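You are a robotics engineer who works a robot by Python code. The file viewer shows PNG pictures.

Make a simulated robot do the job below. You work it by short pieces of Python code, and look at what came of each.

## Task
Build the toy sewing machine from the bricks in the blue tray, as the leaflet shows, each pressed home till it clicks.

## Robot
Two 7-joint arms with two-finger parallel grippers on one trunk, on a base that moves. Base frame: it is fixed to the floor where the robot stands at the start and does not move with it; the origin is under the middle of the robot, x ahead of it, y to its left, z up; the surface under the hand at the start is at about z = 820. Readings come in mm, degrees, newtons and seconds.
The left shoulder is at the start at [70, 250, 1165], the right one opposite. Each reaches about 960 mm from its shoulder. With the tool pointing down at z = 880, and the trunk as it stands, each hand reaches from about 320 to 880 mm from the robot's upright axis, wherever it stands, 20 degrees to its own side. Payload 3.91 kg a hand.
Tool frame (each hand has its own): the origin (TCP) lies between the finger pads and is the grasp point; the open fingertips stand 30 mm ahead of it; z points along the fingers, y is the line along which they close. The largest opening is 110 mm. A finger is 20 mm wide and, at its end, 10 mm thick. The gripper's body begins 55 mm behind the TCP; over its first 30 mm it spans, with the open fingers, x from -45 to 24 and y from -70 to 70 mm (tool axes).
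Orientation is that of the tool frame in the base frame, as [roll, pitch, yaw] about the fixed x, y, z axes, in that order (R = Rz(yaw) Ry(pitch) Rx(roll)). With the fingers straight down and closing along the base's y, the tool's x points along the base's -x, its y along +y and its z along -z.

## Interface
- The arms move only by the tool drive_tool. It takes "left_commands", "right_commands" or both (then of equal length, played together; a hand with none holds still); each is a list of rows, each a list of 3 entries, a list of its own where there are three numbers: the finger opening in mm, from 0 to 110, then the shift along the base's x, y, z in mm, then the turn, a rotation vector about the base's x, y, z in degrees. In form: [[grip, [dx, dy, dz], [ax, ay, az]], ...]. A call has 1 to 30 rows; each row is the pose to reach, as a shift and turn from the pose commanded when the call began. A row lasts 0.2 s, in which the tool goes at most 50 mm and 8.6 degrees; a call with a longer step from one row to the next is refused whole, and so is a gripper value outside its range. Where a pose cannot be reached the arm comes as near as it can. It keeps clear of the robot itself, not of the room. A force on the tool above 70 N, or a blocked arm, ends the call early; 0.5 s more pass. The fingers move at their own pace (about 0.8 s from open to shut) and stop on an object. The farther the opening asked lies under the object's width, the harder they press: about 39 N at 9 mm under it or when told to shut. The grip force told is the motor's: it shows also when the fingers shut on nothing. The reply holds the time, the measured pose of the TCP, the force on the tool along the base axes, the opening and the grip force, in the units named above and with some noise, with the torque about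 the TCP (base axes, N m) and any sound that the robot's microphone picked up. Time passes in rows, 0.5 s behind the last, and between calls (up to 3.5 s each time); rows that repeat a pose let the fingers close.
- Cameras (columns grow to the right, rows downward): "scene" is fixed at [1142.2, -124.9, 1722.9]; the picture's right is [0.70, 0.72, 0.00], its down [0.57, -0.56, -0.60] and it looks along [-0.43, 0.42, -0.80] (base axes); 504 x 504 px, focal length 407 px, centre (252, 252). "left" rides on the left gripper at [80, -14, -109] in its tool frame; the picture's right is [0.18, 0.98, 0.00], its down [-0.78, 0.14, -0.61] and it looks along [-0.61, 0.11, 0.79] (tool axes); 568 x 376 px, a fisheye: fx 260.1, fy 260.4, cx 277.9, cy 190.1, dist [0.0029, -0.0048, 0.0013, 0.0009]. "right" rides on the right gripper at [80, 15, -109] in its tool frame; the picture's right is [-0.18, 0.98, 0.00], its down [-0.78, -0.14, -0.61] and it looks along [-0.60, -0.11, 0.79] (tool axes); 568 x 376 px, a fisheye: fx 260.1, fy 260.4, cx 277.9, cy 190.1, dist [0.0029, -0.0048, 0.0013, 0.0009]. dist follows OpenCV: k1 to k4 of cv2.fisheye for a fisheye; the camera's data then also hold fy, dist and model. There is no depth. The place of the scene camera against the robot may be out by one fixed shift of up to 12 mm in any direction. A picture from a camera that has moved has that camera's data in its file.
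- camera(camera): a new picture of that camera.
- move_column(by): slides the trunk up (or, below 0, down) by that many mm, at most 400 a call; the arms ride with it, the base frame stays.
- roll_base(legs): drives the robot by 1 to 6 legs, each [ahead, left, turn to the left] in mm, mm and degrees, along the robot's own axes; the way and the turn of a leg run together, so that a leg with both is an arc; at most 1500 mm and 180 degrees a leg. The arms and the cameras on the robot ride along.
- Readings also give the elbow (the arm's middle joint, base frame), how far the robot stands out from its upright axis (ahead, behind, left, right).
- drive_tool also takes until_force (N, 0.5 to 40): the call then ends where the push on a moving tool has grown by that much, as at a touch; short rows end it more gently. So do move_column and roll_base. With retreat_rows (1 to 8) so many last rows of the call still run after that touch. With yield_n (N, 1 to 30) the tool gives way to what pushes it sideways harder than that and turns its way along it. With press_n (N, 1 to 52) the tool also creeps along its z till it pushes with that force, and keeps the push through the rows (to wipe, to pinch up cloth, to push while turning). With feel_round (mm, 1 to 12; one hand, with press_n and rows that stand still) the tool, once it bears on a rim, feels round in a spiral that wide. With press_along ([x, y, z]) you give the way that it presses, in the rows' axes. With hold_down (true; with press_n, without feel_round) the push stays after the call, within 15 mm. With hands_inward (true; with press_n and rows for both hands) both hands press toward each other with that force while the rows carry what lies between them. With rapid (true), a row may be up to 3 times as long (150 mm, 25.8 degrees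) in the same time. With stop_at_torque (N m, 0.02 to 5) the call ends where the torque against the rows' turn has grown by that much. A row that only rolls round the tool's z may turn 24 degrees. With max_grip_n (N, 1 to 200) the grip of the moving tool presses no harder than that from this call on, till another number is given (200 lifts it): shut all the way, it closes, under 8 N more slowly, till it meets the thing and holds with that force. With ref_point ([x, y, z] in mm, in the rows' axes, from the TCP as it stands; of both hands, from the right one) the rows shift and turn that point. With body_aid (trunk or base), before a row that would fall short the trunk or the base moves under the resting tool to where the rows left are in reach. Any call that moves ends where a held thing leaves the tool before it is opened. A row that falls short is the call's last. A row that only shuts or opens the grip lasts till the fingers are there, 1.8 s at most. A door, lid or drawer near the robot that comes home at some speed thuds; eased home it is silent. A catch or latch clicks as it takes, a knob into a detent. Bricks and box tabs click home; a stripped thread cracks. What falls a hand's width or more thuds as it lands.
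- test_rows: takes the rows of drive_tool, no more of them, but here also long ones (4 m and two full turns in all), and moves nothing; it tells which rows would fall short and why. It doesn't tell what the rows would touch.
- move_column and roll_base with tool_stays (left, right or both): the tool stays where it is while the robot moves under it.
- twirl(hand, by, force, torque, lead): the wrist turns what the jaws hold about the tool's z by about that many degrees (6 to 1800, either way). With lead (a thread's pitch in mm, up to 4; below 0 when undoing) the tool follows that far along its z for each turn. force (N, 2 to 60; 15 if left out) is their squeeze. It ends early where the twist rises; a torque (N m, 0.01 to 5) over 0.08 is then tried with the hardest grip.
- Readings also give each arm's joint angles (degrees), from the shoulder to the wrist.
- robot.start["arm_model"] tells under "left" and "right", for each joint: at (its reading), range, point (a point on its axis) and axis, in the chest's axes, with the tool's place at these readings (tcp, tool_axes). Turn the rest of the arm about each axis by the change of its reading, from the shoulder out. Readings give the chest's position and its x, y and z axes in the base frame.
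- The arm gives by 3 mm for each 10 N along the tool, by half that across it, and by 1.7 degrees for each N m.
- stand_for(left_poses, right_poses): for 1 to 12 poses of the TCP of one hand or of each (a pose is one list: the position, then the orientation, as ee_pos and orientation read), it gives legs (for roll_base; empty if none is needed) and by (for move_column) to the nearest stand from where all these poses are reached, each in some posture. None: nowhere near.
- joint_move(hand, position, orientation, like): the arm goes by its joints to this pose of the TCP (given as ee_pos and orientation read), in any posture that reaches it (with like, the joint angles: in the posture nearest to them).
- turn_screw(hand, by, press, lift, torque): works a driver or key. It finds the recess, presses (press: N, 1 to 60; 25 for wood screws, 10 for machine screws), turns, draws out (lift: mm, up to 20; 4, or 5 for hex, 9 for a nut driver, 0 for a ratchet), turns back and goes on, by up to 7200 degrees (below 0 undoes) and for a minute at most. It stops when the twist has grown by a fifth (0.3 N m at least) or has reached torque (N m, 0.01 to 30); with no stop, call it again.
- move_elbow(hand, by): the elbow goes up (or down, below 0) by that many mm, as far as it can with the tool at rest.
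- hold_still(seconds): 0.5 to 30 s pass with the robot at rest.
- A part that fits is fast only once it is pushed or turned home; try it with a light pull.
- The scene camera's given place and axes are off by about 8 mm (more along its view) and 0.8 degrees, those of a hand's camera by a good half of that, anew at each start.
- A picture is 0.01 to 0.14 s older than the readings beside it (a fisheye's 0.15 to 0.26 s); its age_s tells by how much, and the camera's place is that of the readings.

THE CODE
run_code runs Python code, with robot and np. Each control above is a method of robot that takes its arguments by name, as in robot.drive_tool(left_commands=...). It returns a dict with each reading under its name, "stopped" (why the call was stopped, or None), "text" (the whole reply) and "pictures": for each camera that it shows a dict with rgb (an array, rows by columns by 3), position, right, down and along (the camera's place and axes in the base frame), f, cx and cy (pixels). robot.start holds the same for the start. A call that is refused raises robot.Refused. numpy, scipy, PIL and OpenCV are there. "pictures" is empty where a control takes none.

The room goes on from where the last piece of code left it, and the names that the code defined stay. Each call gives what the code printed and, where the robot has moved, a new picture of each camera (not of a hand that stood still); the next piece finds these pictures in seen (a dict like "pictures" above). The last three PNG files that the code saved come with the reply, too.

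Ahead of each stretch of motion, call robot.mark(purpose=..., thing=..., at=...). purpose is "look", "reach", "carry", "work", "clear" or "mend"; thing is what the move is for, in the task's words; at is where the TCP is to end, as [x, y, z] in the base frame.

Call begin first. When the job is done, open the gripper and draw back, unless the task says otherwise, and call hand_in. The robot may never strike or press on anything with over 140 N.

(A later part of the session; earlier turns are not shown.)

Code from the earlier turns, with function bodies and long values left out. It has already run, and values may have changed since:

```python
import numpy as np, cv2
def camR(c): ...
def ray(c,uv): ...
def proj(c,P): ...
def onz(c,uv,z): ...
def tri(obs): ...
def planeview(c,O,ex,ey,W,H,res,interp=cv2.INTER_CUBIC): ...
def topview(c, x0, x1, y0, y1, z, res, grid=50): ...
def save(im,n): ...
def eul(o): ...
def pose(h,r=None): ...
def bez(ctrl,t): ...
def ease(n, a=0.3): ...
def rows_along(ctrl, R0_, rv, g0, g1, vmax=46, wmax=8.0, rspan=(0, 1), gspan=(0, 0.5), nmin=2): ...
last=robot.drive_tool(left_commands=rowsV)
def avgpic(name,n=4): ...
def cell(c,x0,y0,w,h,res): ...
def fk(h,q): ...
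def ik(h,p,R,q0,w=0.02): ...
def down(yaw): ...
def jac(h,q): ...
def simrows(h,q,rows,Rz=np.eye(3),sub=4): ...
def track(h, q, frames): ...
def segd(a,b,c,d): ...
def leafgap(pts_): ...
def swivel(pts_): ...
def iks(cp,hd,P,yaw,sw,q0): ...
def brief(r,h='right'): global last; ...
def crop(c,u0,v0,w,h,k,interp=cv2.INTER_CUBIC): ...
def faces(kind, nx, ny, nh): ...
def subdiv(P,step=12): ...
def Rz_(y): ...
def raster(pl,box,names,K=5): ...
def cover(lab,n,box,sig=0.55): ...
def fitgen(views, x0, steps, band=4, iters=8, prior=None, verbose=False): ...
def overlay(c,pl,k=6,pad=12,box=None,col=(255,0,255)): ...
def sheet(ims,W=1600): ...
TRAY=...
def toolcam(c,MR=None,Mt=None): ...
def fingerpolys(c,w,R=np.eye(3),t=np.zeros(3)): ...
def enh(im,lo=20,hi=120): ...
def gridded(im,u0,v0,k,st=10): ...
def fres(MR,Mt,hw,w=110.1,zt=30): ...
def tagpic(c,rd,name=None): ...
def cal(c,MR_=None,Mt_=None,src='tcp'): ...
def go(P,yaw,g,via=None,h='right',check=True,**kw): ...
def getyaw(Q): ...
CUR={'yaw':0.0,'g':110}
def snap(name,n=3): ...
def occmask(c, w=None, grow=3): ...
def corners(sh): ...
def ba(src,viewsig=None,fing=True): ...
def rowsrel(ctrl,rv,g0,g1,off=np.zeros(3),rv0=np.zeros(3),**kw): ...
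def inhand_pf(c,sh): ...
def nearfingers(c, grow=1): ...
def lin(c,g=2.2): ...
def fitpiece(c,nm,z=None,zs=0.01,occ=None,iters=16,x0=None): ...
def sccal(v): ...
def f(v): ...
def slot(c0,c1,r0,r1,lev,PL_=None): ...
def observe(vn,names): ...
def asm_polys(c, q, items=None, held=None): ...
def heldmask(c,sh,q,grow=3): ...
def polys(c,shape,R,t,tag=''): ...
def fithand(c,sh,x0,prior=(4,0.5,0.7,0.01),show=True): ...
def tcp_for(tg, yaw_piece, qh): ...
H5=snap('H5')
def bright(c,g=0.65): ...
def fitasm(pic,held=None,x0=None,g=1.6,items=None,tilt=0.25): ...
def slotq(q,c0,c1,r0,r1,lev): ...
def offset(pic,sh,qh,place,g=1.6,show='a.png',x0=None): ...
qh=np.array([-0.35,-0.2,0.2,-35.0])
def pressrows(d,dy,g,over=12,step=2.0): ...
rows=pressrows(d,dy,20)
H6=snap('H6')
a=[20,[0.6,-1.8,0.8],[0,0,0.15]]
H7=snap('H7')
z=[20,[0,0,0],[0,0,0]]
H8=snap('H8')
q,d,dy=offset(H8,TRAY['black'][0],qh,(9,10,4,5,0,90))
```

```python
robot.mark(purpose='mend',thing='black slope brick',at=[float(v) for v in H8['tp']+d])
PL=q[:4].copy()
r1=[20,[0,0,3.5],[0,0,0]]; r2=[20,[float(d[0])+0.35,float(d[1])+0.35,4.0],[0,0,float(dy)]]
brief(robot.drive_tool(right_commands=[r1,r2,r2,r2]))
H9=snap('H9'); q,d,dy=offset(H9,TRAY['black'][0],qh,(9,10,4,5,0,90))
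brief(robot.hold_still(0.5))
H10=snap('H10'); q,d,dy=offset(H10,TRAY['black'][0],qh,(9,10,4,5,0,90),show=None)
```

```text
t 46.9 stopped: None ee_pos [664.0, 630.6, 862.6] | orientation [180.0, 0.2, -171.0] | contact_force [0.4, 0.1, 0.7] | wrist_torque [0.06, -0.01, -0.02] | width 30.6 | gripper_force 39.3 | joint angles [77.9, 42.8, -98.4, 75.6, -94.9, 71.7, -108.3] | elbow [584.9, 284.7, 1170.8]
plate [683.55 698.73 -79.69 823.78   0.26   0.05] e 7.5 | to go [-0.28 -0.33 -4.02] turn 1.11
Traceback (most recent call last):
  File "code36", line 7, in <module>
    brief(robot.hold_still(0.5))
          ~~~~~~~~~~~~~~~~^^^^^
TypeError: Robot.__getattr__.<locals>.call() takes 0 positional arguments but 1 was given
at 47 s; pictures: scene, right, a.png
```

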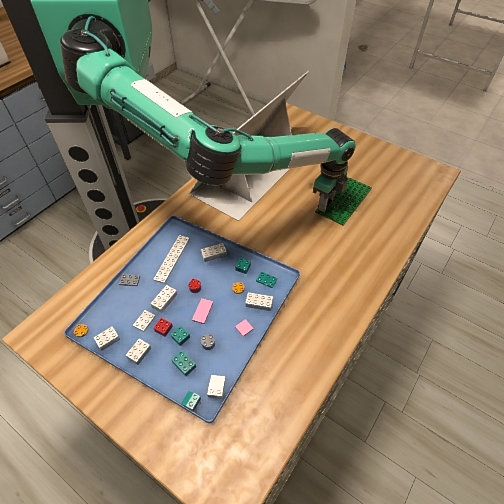

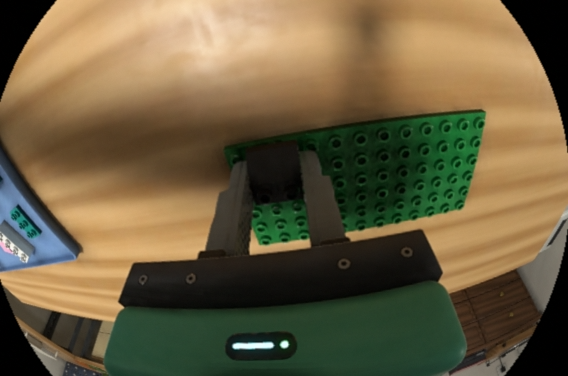

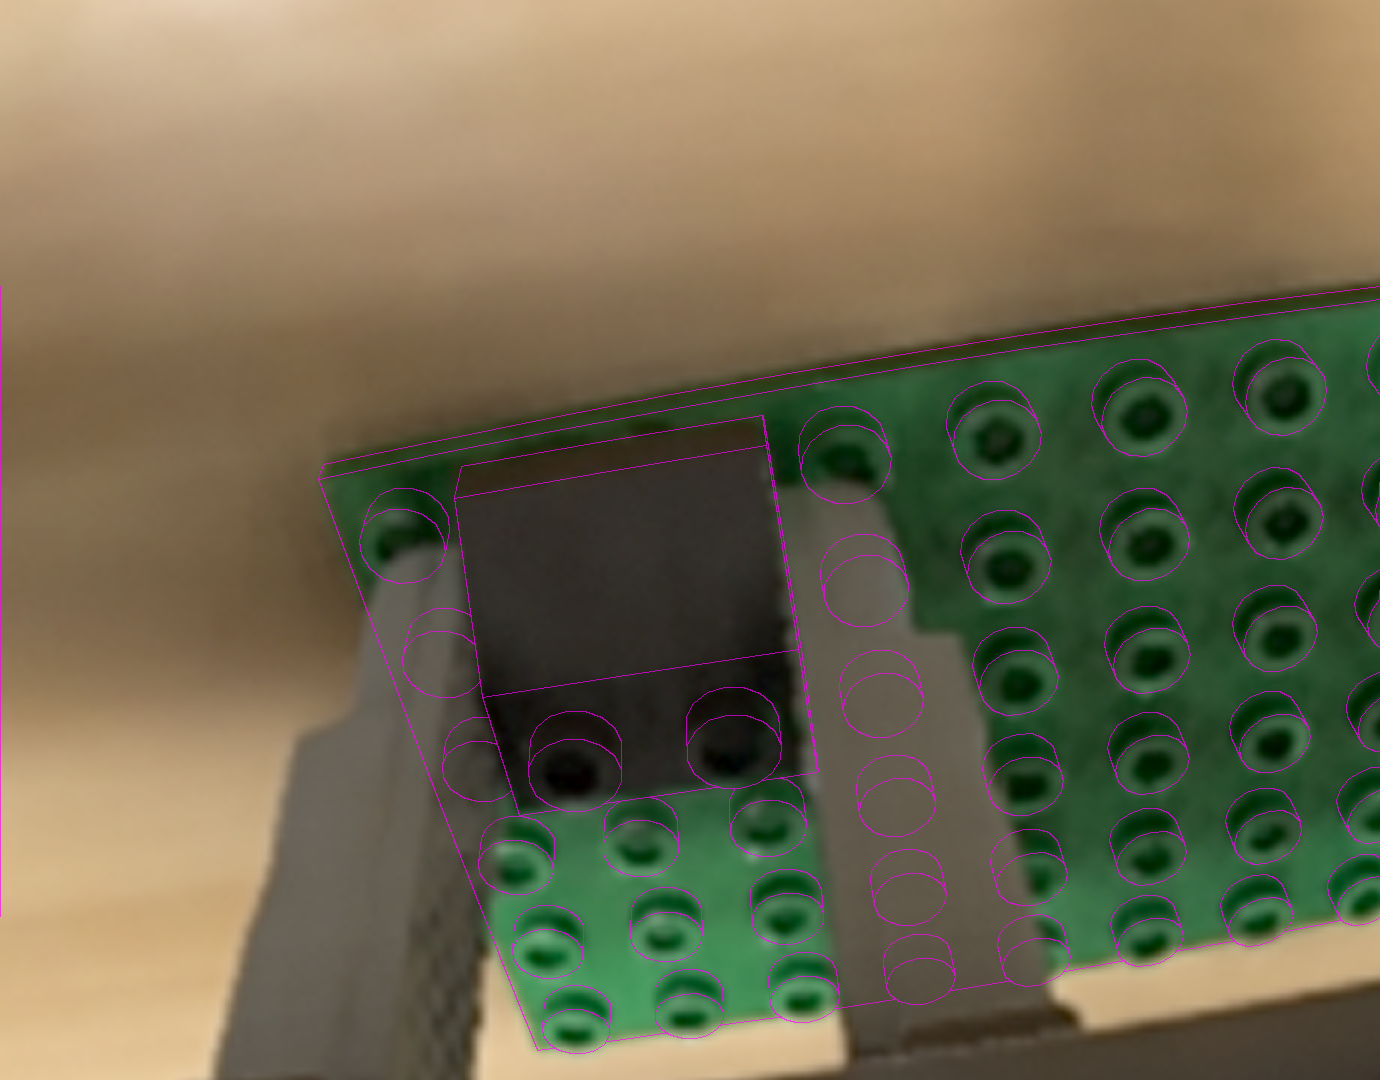

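```python
PL=q[:4].copy()
robot.mark(purpose='work',thing='black slope brick',at=[float(v) for v in H9['tp']+d])
def step(dv,dyaw=0,g=None,n=2):
    a=[CUR['g'] if g is None else g,[float(v) for v in dv],[0,0,float(dyaw)]]
    return brief(robot.drive_tool(right_commands=[a]*n))
step([-0.2,-0.3,-2.5],0.9)
H10=snap('H10'); q,d,dy=offset(H10,TRAY['black'][0],qh,(9,10,4,5,0,90),show=None)
step([0,0,-3])
H11=snap('H11'); q,d,dy=offset(H11,TRAY['black'][0],qh,(9,10,4,5,0,90))
```

```text
t 47.4 stopped: None ee_pos [664.0, 630.9, 862.4] | orientation [179.9, 0.1, -170.3] | contact_force [0.7, -1.4, 6.1] | wrist_torque [0.04, 0.04, 0.02] | width 30.6 | gripper_force 39.2 | joint angles [77.8, 42.7, -98.3, 75.4, -94.9, 71.6, -109.2] | elbow [584.4, 287.7, 1168.2]
plate [682.53 700.79 -79.38 823.83   0.18   0.08] e 7.4 | to go [-0.86  1.27 -3.76] turn 0.72
t 47.9 stopped: None ee_pos [663.9, 630.9, 862.3] | orientation [179.8, 0.1, -170.3] | contact_force [2.2, -1.7, 9.8] | wrist_torque [0.05, 0.06, 0.0] | width 30.6 | gripper_force 39.1 | joint angles [77.8, 42.7, -98.3, 75.4, -94.9, 71.4, -109.2] | elbow [585.6, 283.1, 1171.6]
plate [682.86 700.61 -79.8  823.74   0.13   0.06] e 7.2 | to go [-0.93  1.18 -3.69] turn 0.30
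at 48 s; pictures: scene, a.png
```

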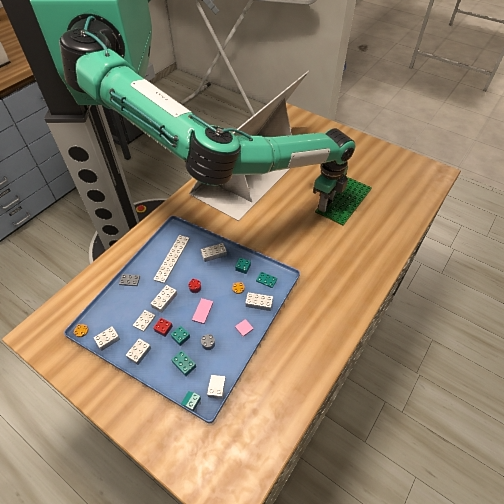

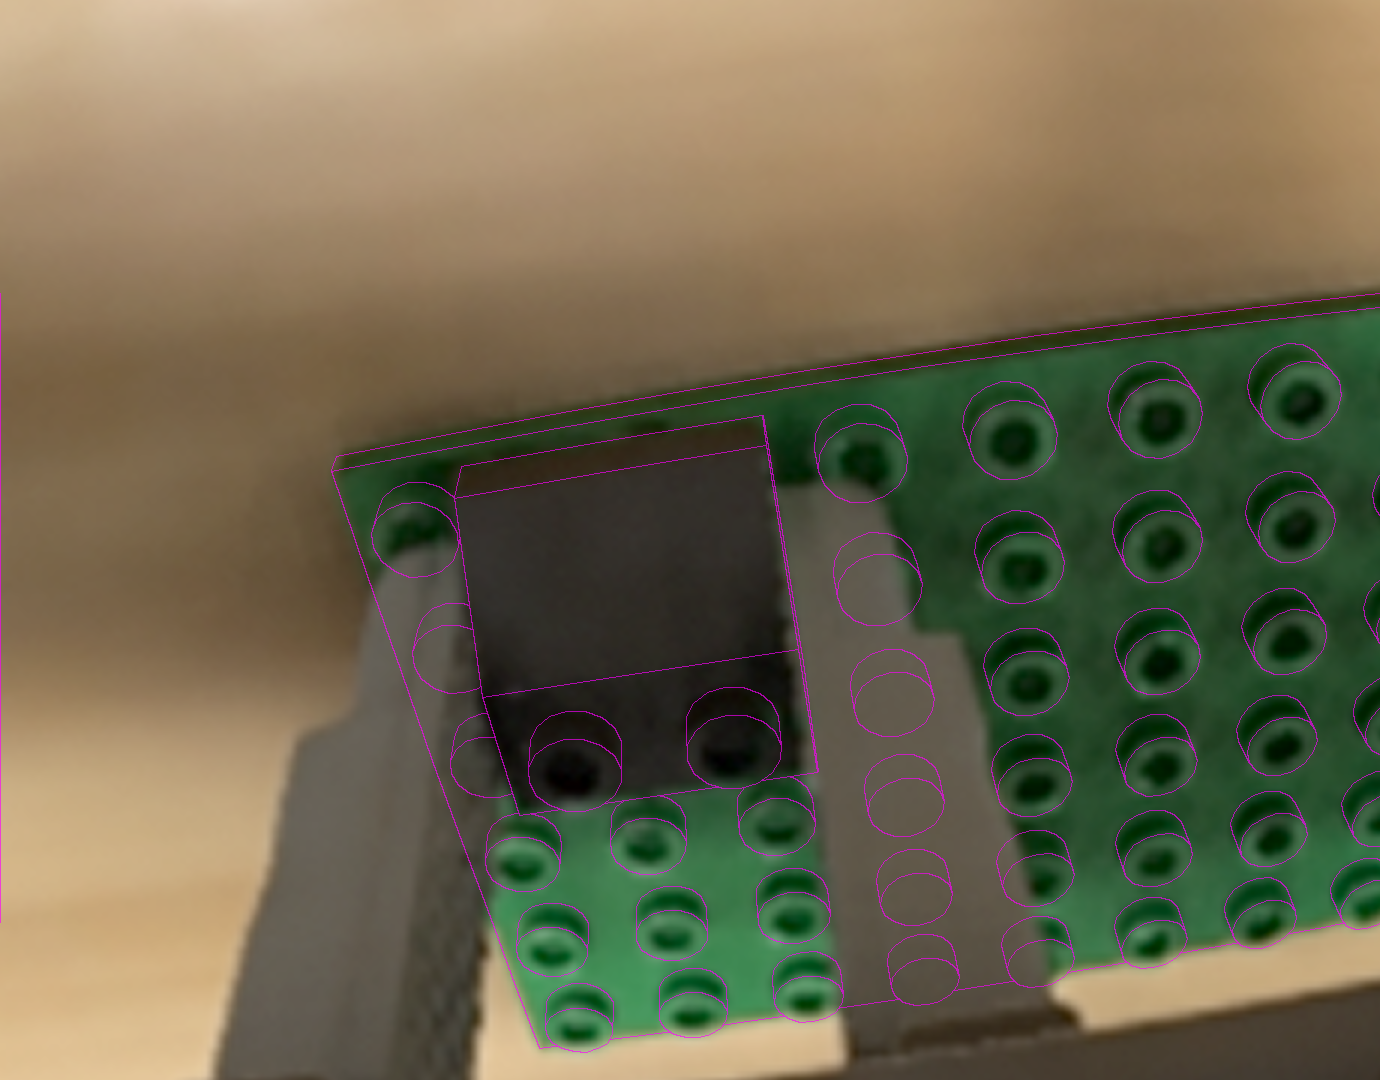

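```python
a=[20,[-0.3,1.0,0],[0,0,0.2]]
brief(robot.drive_tool(right_commands=[a]*8,press_n=35))
H12=snap('H12'); q,d,dy=offset(H12,TRAY['black'][0],qh,(9,10,4,5,0,90))
```

```text
t 49.7 stopped: None ee_pos [663.8, 630.4, 861.1] | orientation [179.8, 0.3, -170.3] | contact_force [2.7, -8.7, 36.1] | wrist_torque [-0.11, 0.14, 0.04] | width 30.6 | gripper_force 39.1 | joint angles [77.4, 42.2, -98.1, 74.5, -94.9, 71.4, -109.6] | elbow [584.5, 285.3, 1169.8]
plate [682.88 700.1  -79.67 822.75   0.18  -0.03] e 7.3 | to go [-0.77  1.1  -3.41] turn 0.43
at 50 s; pictures: scene, a.png
```

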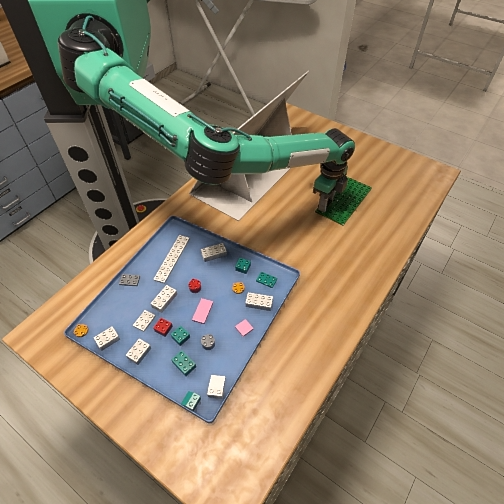

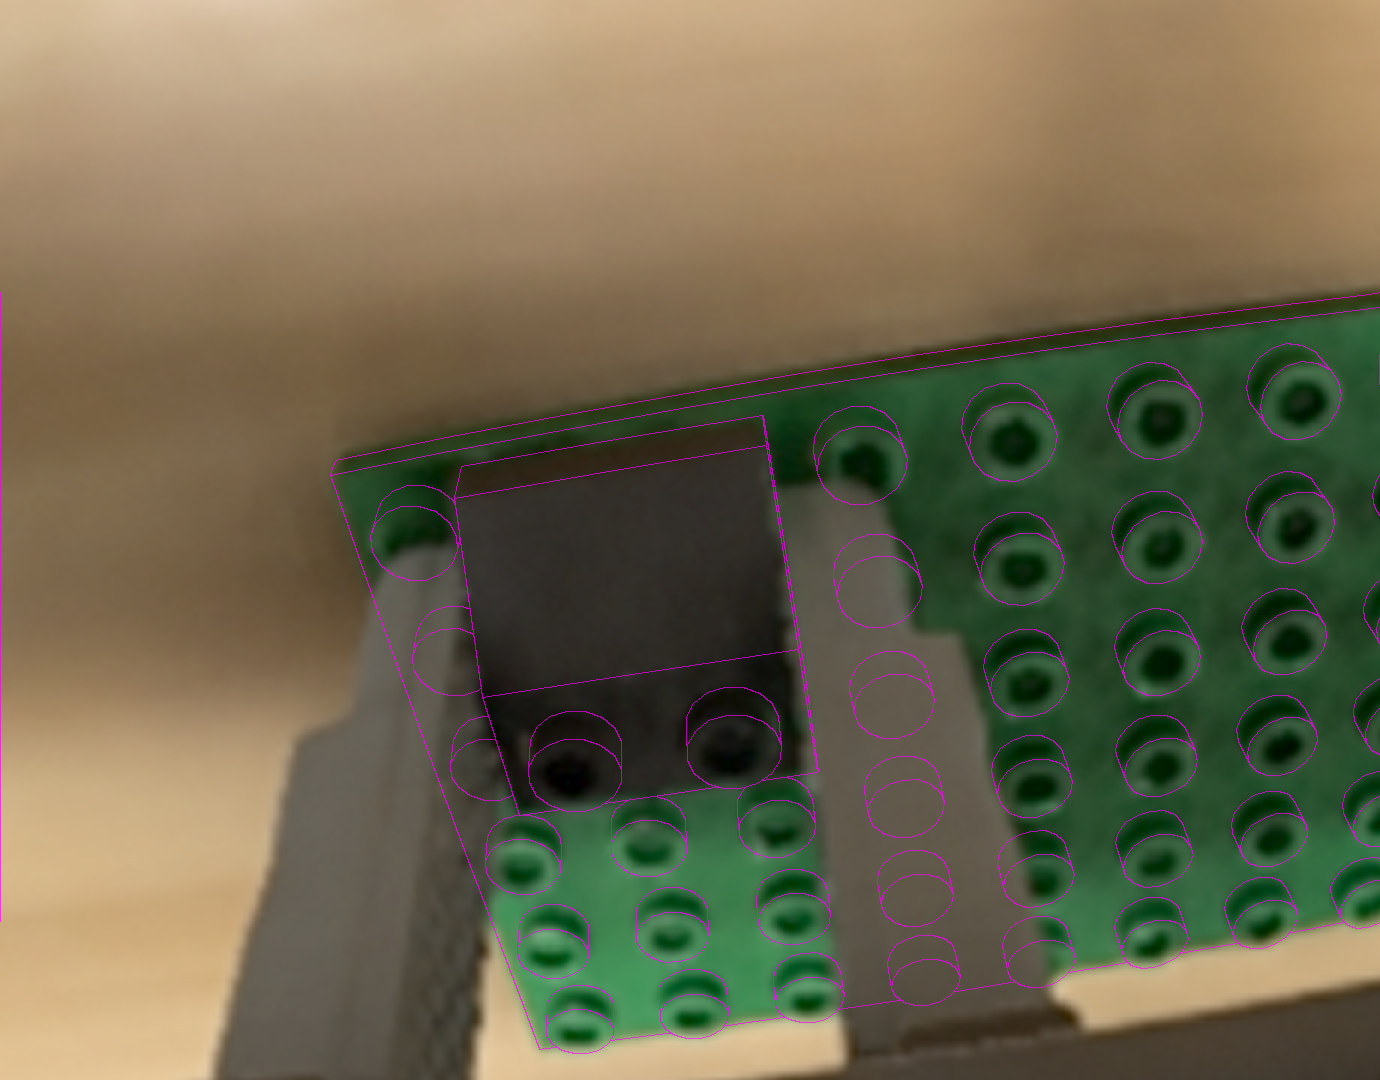

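```python
rows=[[20,[0,0,z_],[0,0,0]] for z_ in(3,6,8,9.5,9.5,9.5)]
brief(robot.drive_tool(right_commands=rows))
H13=snap('H13'); q,d,dy=offset(H13,TRAY['black'][0],qh,(9,10,4,5,0,90))
```

```text
t 51.0 stopped: None ee_pos [663.8, 630.6, 861.1] | orientation [179.8, 0.3, -170.3] | contact_force [1.1, -5.2, 17.9] | wrist_torque [0.02, -0.03, -0.01] | width 30.6 | gripper_force 38.4 | joint angles [77.6, 42.5, -98.1, 75.1, -95.1, 71.4, -109.3] | elbow [584.7, 286.8, 1166.5]
plate [682.95 700.35 -79.71 822.77   0.19   0.03] e 6.6 | to go [-0.75  1.17 -3.46] turn 0.39
at 51 s; pictures: scene, a.png
```

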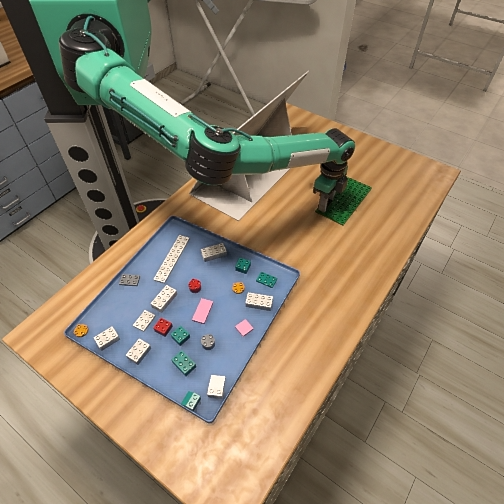

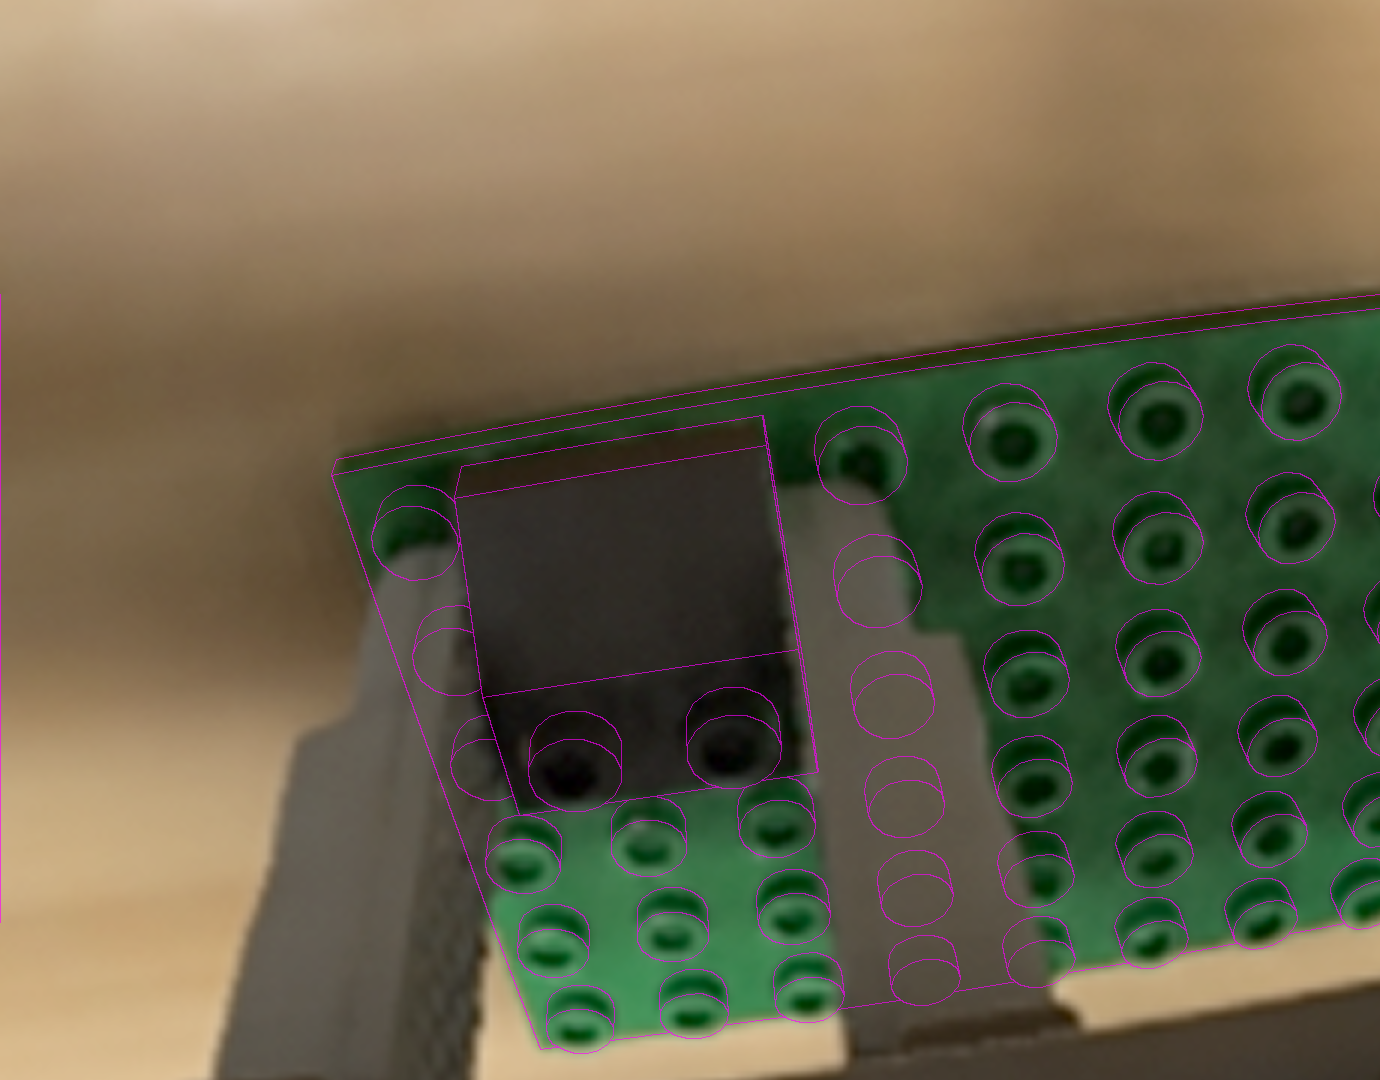

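```python
rows=[[20,[0,0,z_],[0,0,0]] for z_ in(3,6,8,10,11,11,11)]
brief(robot.drive_tool(right_commands=rows))
H14=snap('H14'); q,d,dy=offset(H14,TRAY['black'][0],qh,(9,10,4,5,0,90),show=None)
for i in range(3):
    r=robot.hold_still(seconds=0.5); last=r; print(r['t'],r['right_ee_pos'],r['right_contact_force'],r['chest position'])
    H15=snap('H15'); q,d,dy=offset(H15,TRAY['black'][0],qh,(9,10,4,5,0,90),show='a.png' if i==2 else None)
```

```text
t 52.8 stopped: None ee_pos [660.5, 630.2, 862.7] | orientation [180.0, 0.1, -170.2] | contact_force [-0.2, 0.0, 0.4] | wrist_torque [0.0, 0.01, 0.01] | width 30.6 | gripper_force 38.7 | joint angles [77.9, 42.8, -98.1, 76.0, -95.1, 72.0, -108.8] | elbow [583.3, 284.9, 1170.7]
plate [680.21 699.91 -80.04 822.9    0.16   0.02] e 7.2 | to go [-0.49  1.39 -4.91] turn -0.04
53.3 [660.6, 630.3, 862.7] [0.0, -0.9, -0.2] [-36.3, 370.4, 1236.8]
plate [680.63 699.77 -80.02 822.51   0.18   0.04] e 6.9 | to go [-0.14  1.14 -5.33] turn -0.02
53.8 [660.6, 630.3, 862.6] [-1.0, -0.4, -0.3] [-36.3, 370.4, 1236.8]
plate [680.67 699.82 -80.02 822.41   0.2    0.03] e 6.9 | to go [-0.1   1.19 -5.34] turn -0.02
54.3 [660.6, 630.3, 862.6] [0.7, 0.3, 0.6] [-36.3, 370.4, 1236.8]
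plate [680.76 699.9  -80.04 822.44   0.23   0.04] e 7.5 | to go [-0.04  1.28 -5.33] turn -0.04
at 54 s; pictures: scene, a.png
```

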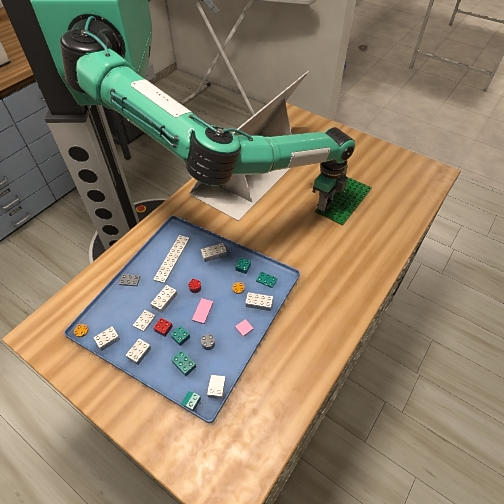

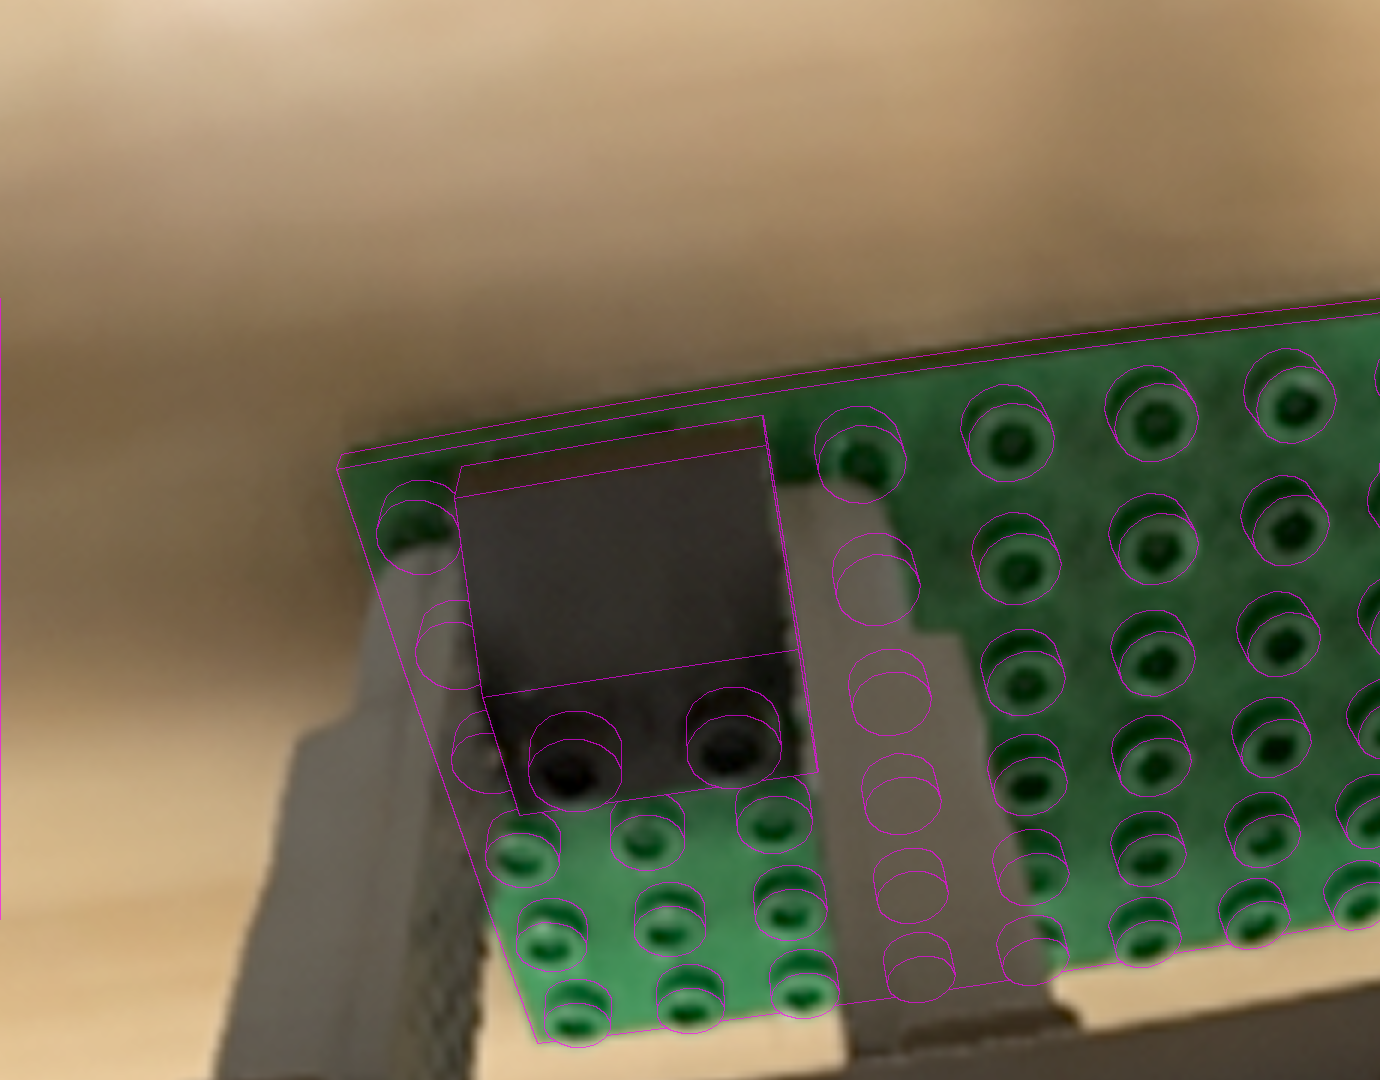

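```python
PL=q[:4].copy()
step([0.15,1.25,-0.6],0,n=4)
H16=snap('H16'); q,d,dy=offset(H16,TRAY['black'][0],qh,(9,10,4,5,0,90))
```

```text
t 55.2 stopped: None ee_pos [660.8, 631.4, 863.5] | orientation [180.0, 0.1, -170.2] | contact_force [0.5, 0.0, -0.3] | wrist_torque [0.01, 0.0, 0.01] | width 30.6 | gripper_force 39.1 | joint angles [77.8, 42.6, -98.1, 75.7, -95.1, 71.9, -108.9] | elbow [583.1, 287.4, 1169.0]
plate [680.84 699.59 -80.   824.18   0.18   0.05] e 6.7 | to go [-0.11 -0.15 -4.48] turn 0.00
at 55 s; pictures: scene, a.png
```

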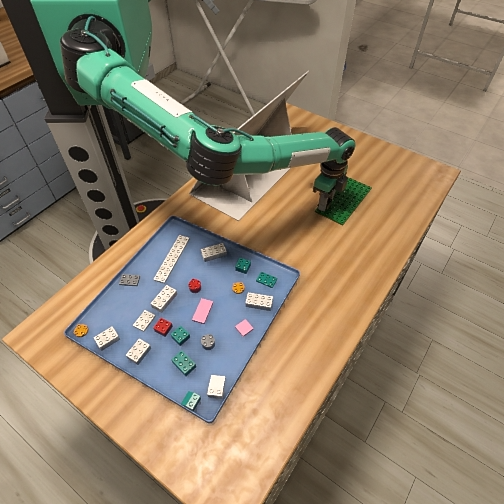

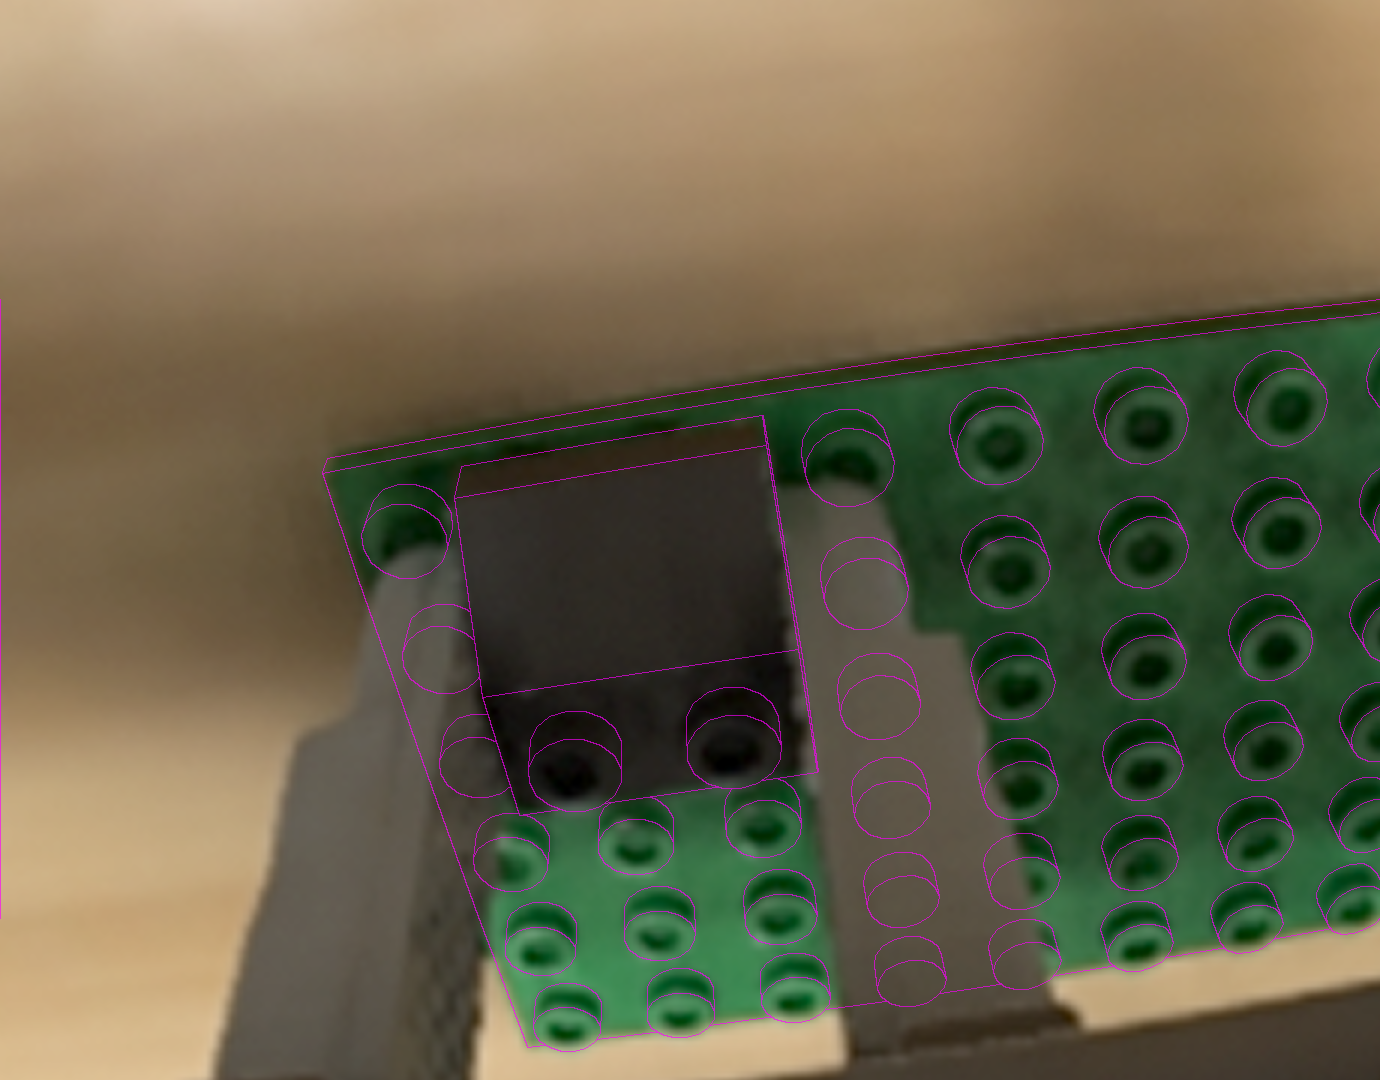

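```python
rows=[[20,[0,0,-z_],[0,0,0]] for z_ in(0.7,1.5,2.5,3.5,4.5,4.5,4.5)]
brief(robot.drive_tool(right_commands=rows))
H17=snap('H17'); q,d,dy=offset(H17,TRAY['black'][0],qh,(9,10,4,5,0,90))
```

```text
t 56.7 stopped: None ee_pos [660.5, 631.6, 860.3] | orientation [179.9, 0.1, -170.2] | contact_force [0.7, 0.0, 3.0] | wrist_torque [0.05, 0.03, -0.01] | width 30.6 | gripper_force 38.6 | joint angles [77.6, 42.5, -98.1, 75.5, -95.1, 71.7, -109.0] | elbow [581.7, 287.6, 1168.2]
plate [679.81 699.47 -80.19 822.64   0.14   0.04] e 7.5 | to go [-1.06 -0.46 -2.78] turn -0.19
at 57 s; pictures: scene, a.png
```

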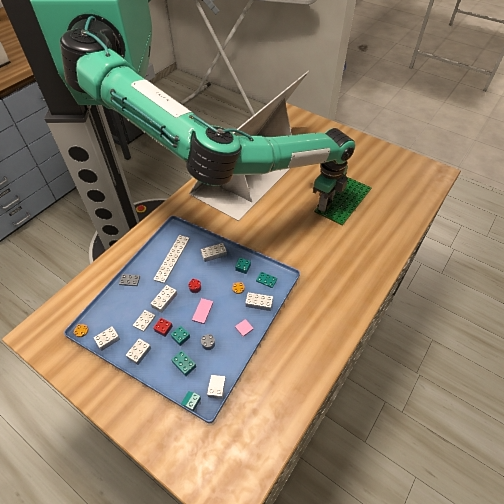

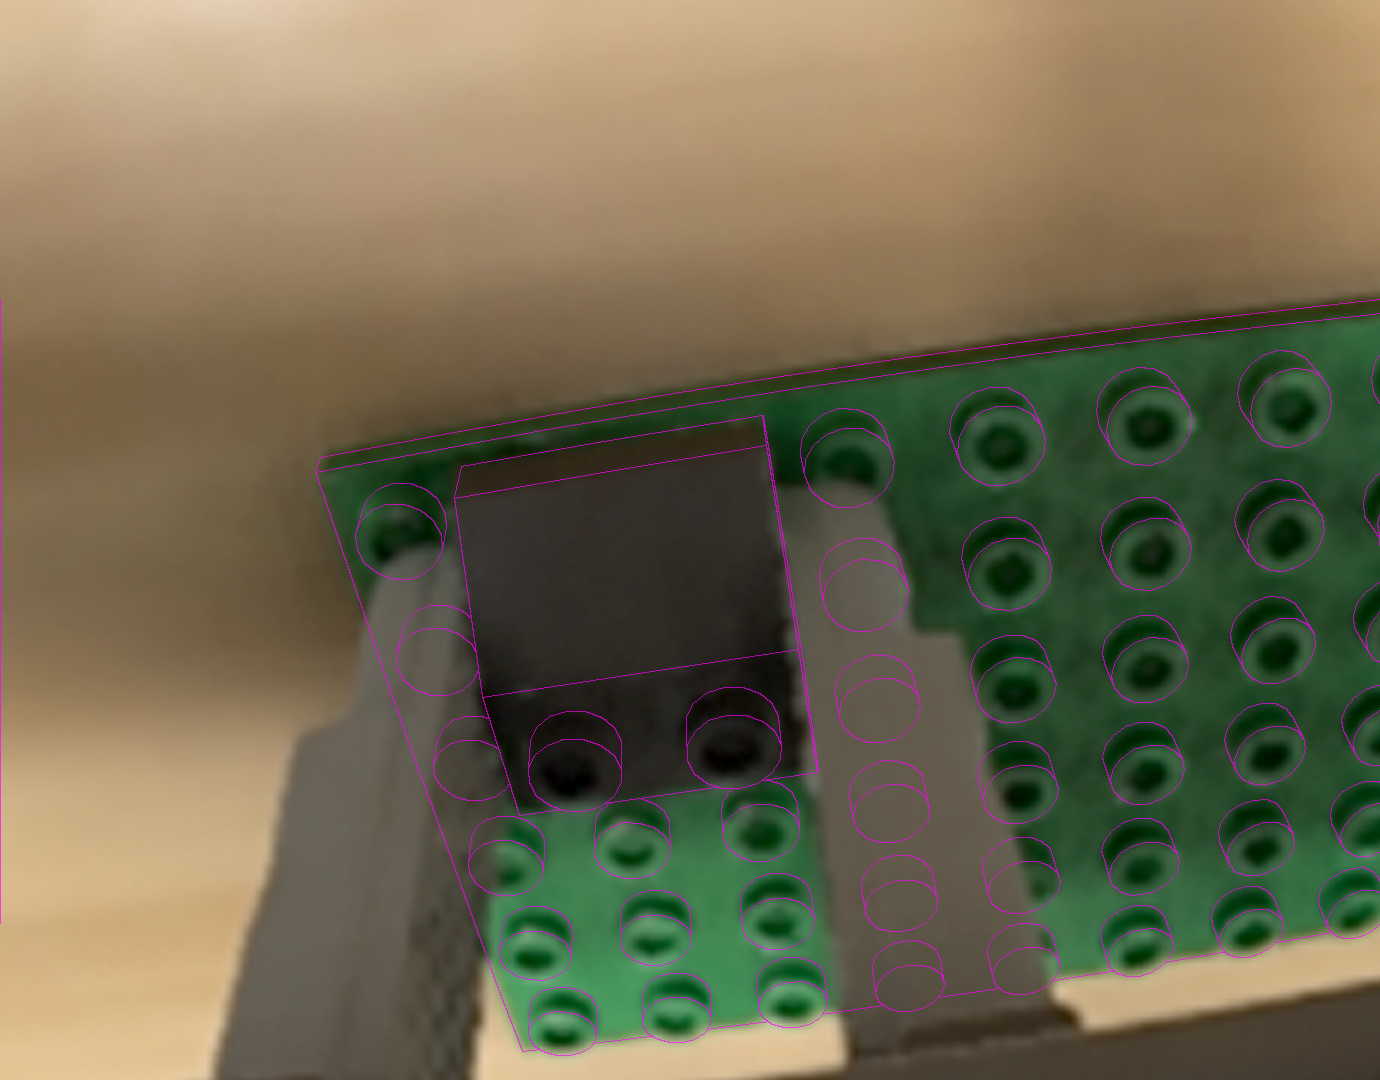

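```python
rows=[[20,[0,0,-z_],[0,0,0]] for z_ in np.arange(1.5,19,1.5)]
brief(robot.drive_tool(right_commands=rows,until_force=28))
H18=snap('H18'); q,d,dy=offset(H18,TRAY['black'][0],qh,(9,10,4,5,0,90))
```

```text
t 59.4 stopped: stopped in row 11 (right hand): the force on the tool changed by as much as was asked; the commanded pose now lies on the row's line, as far along as the tool got ee_pos [663.3, 634.3, 859.7] | orientation [179.9, 0.1, -170.2] | contact_force [0.9, 0.7, 3.4] | wrist_torque [0.0, -0.01, -0.05] | width 30.6 | gripper_force 39.0 | joint angles [77.5, 42.3, -97.8, 74.9, -95.1, 71.8, -109.3] | elbow [582.8, 288.8, 1168.2]
   >> stopped in row 11 (right hand): the force on the tool changed by as much as was asked; the commanded pose now lies on the row's line, as far along as the tool got
plate [682.4  702.08 -80.1  822.16   0.21   0.05] e 7.2 | to go [-1.15 -0.59 -2.72] turn -0.10
at 59 s; pictures: scene, a.png
```

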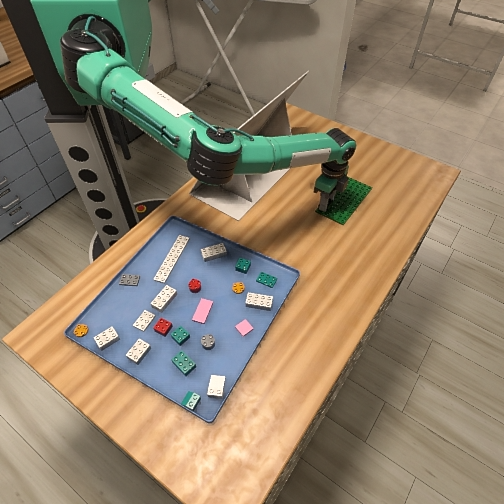

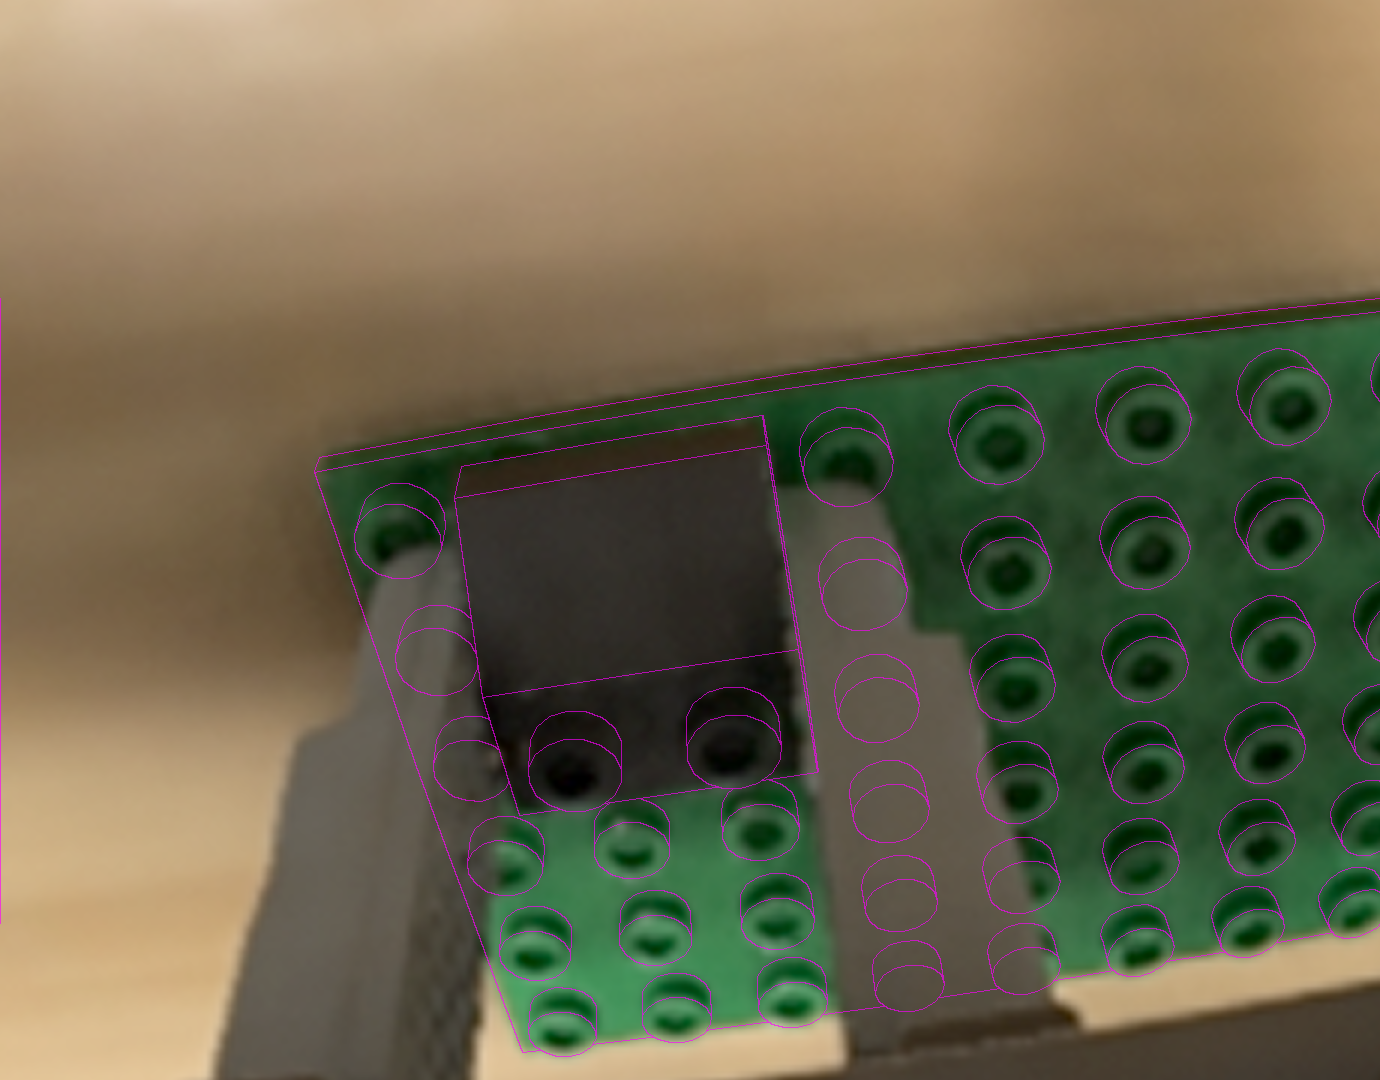

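```python
robot.mark(purpose='mend',thing='black slope brick',at=[float(v) for v in H18['tp']+[0,0,4]])
rows=[[20,[0,0,1.0],[0,0,0]],[38,[0,0,1.0],[0,0,0]],[38,[0,0,3.0],[0,0,0]],[38,[0,0,5.5],[0,0,0]]]+[[38,[0,0,5.5],[0,0,0]]]*3
brief(robot.drive_tool(right_commands=rows)); CUR['g']=38
H19=snap('H19'); q,e=fitasm(H19,(TRAY['black'][0],qh+[0,0,0,-3])); print(q)
c=cal(H19); tg=slotq(q,9,10,4,5,0)
for z0 in(0,1.5,3):
    pf=lambda p:polys(c,TRAY['black'][0],Rz_(p[2]),np.array([p[0],p[1],p[3]]))
    p,sd,e=fitgen([(lin(c),pf,occmask(c,grow=0))],[tg[0],tg[1],q[2]+90,tg[2]+z0],[.4,.4,1,.4],prior=[3,3,2,.01],iters=20,band=3); print(z0,p[[0,1,3]]-tg,p[2]-q[2]-90,e)
save(overlay(bright(c),asm_polys(c,q,[('black',TRAY['black'][0],9,10,4,5,0,90)]),k=8,box=(205,115,140,110)),'a.png')
save(crop(bright(c),205,115,140,110,8),'b.png')
```

```text
t 61.1 stopped: None ee_pos [661.4, 632.8, 863.2] | orientation [180.0, 0.1, -170.2] | contact_force [-0.2, 0.0, 0.2] | wrist_torque [0.04, 0.03, 0.02] | width 37.5 | gripper_force 0.1 | joint angles [77.8, 42.6, -97.8, 75.7, -95.1, 72.2, -108.9] | elbow [589.9, 286.1, 1172.2]
[681.73 700.77 -80.1  821.95   0.23   0.04]
0 [-2.03 -0.51  0.  ] -1.6572349360119603 0.5605275988892033
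1.5 [ 1.89 -0.54  1.5 ] -0.4490703695152689 0.5414544378720837
3 [ 0.67 -0.02  3.  ] -0.16248294515935413 0.533652853976835
at 61 s; pictures: scene, right, a.png, b.png
```

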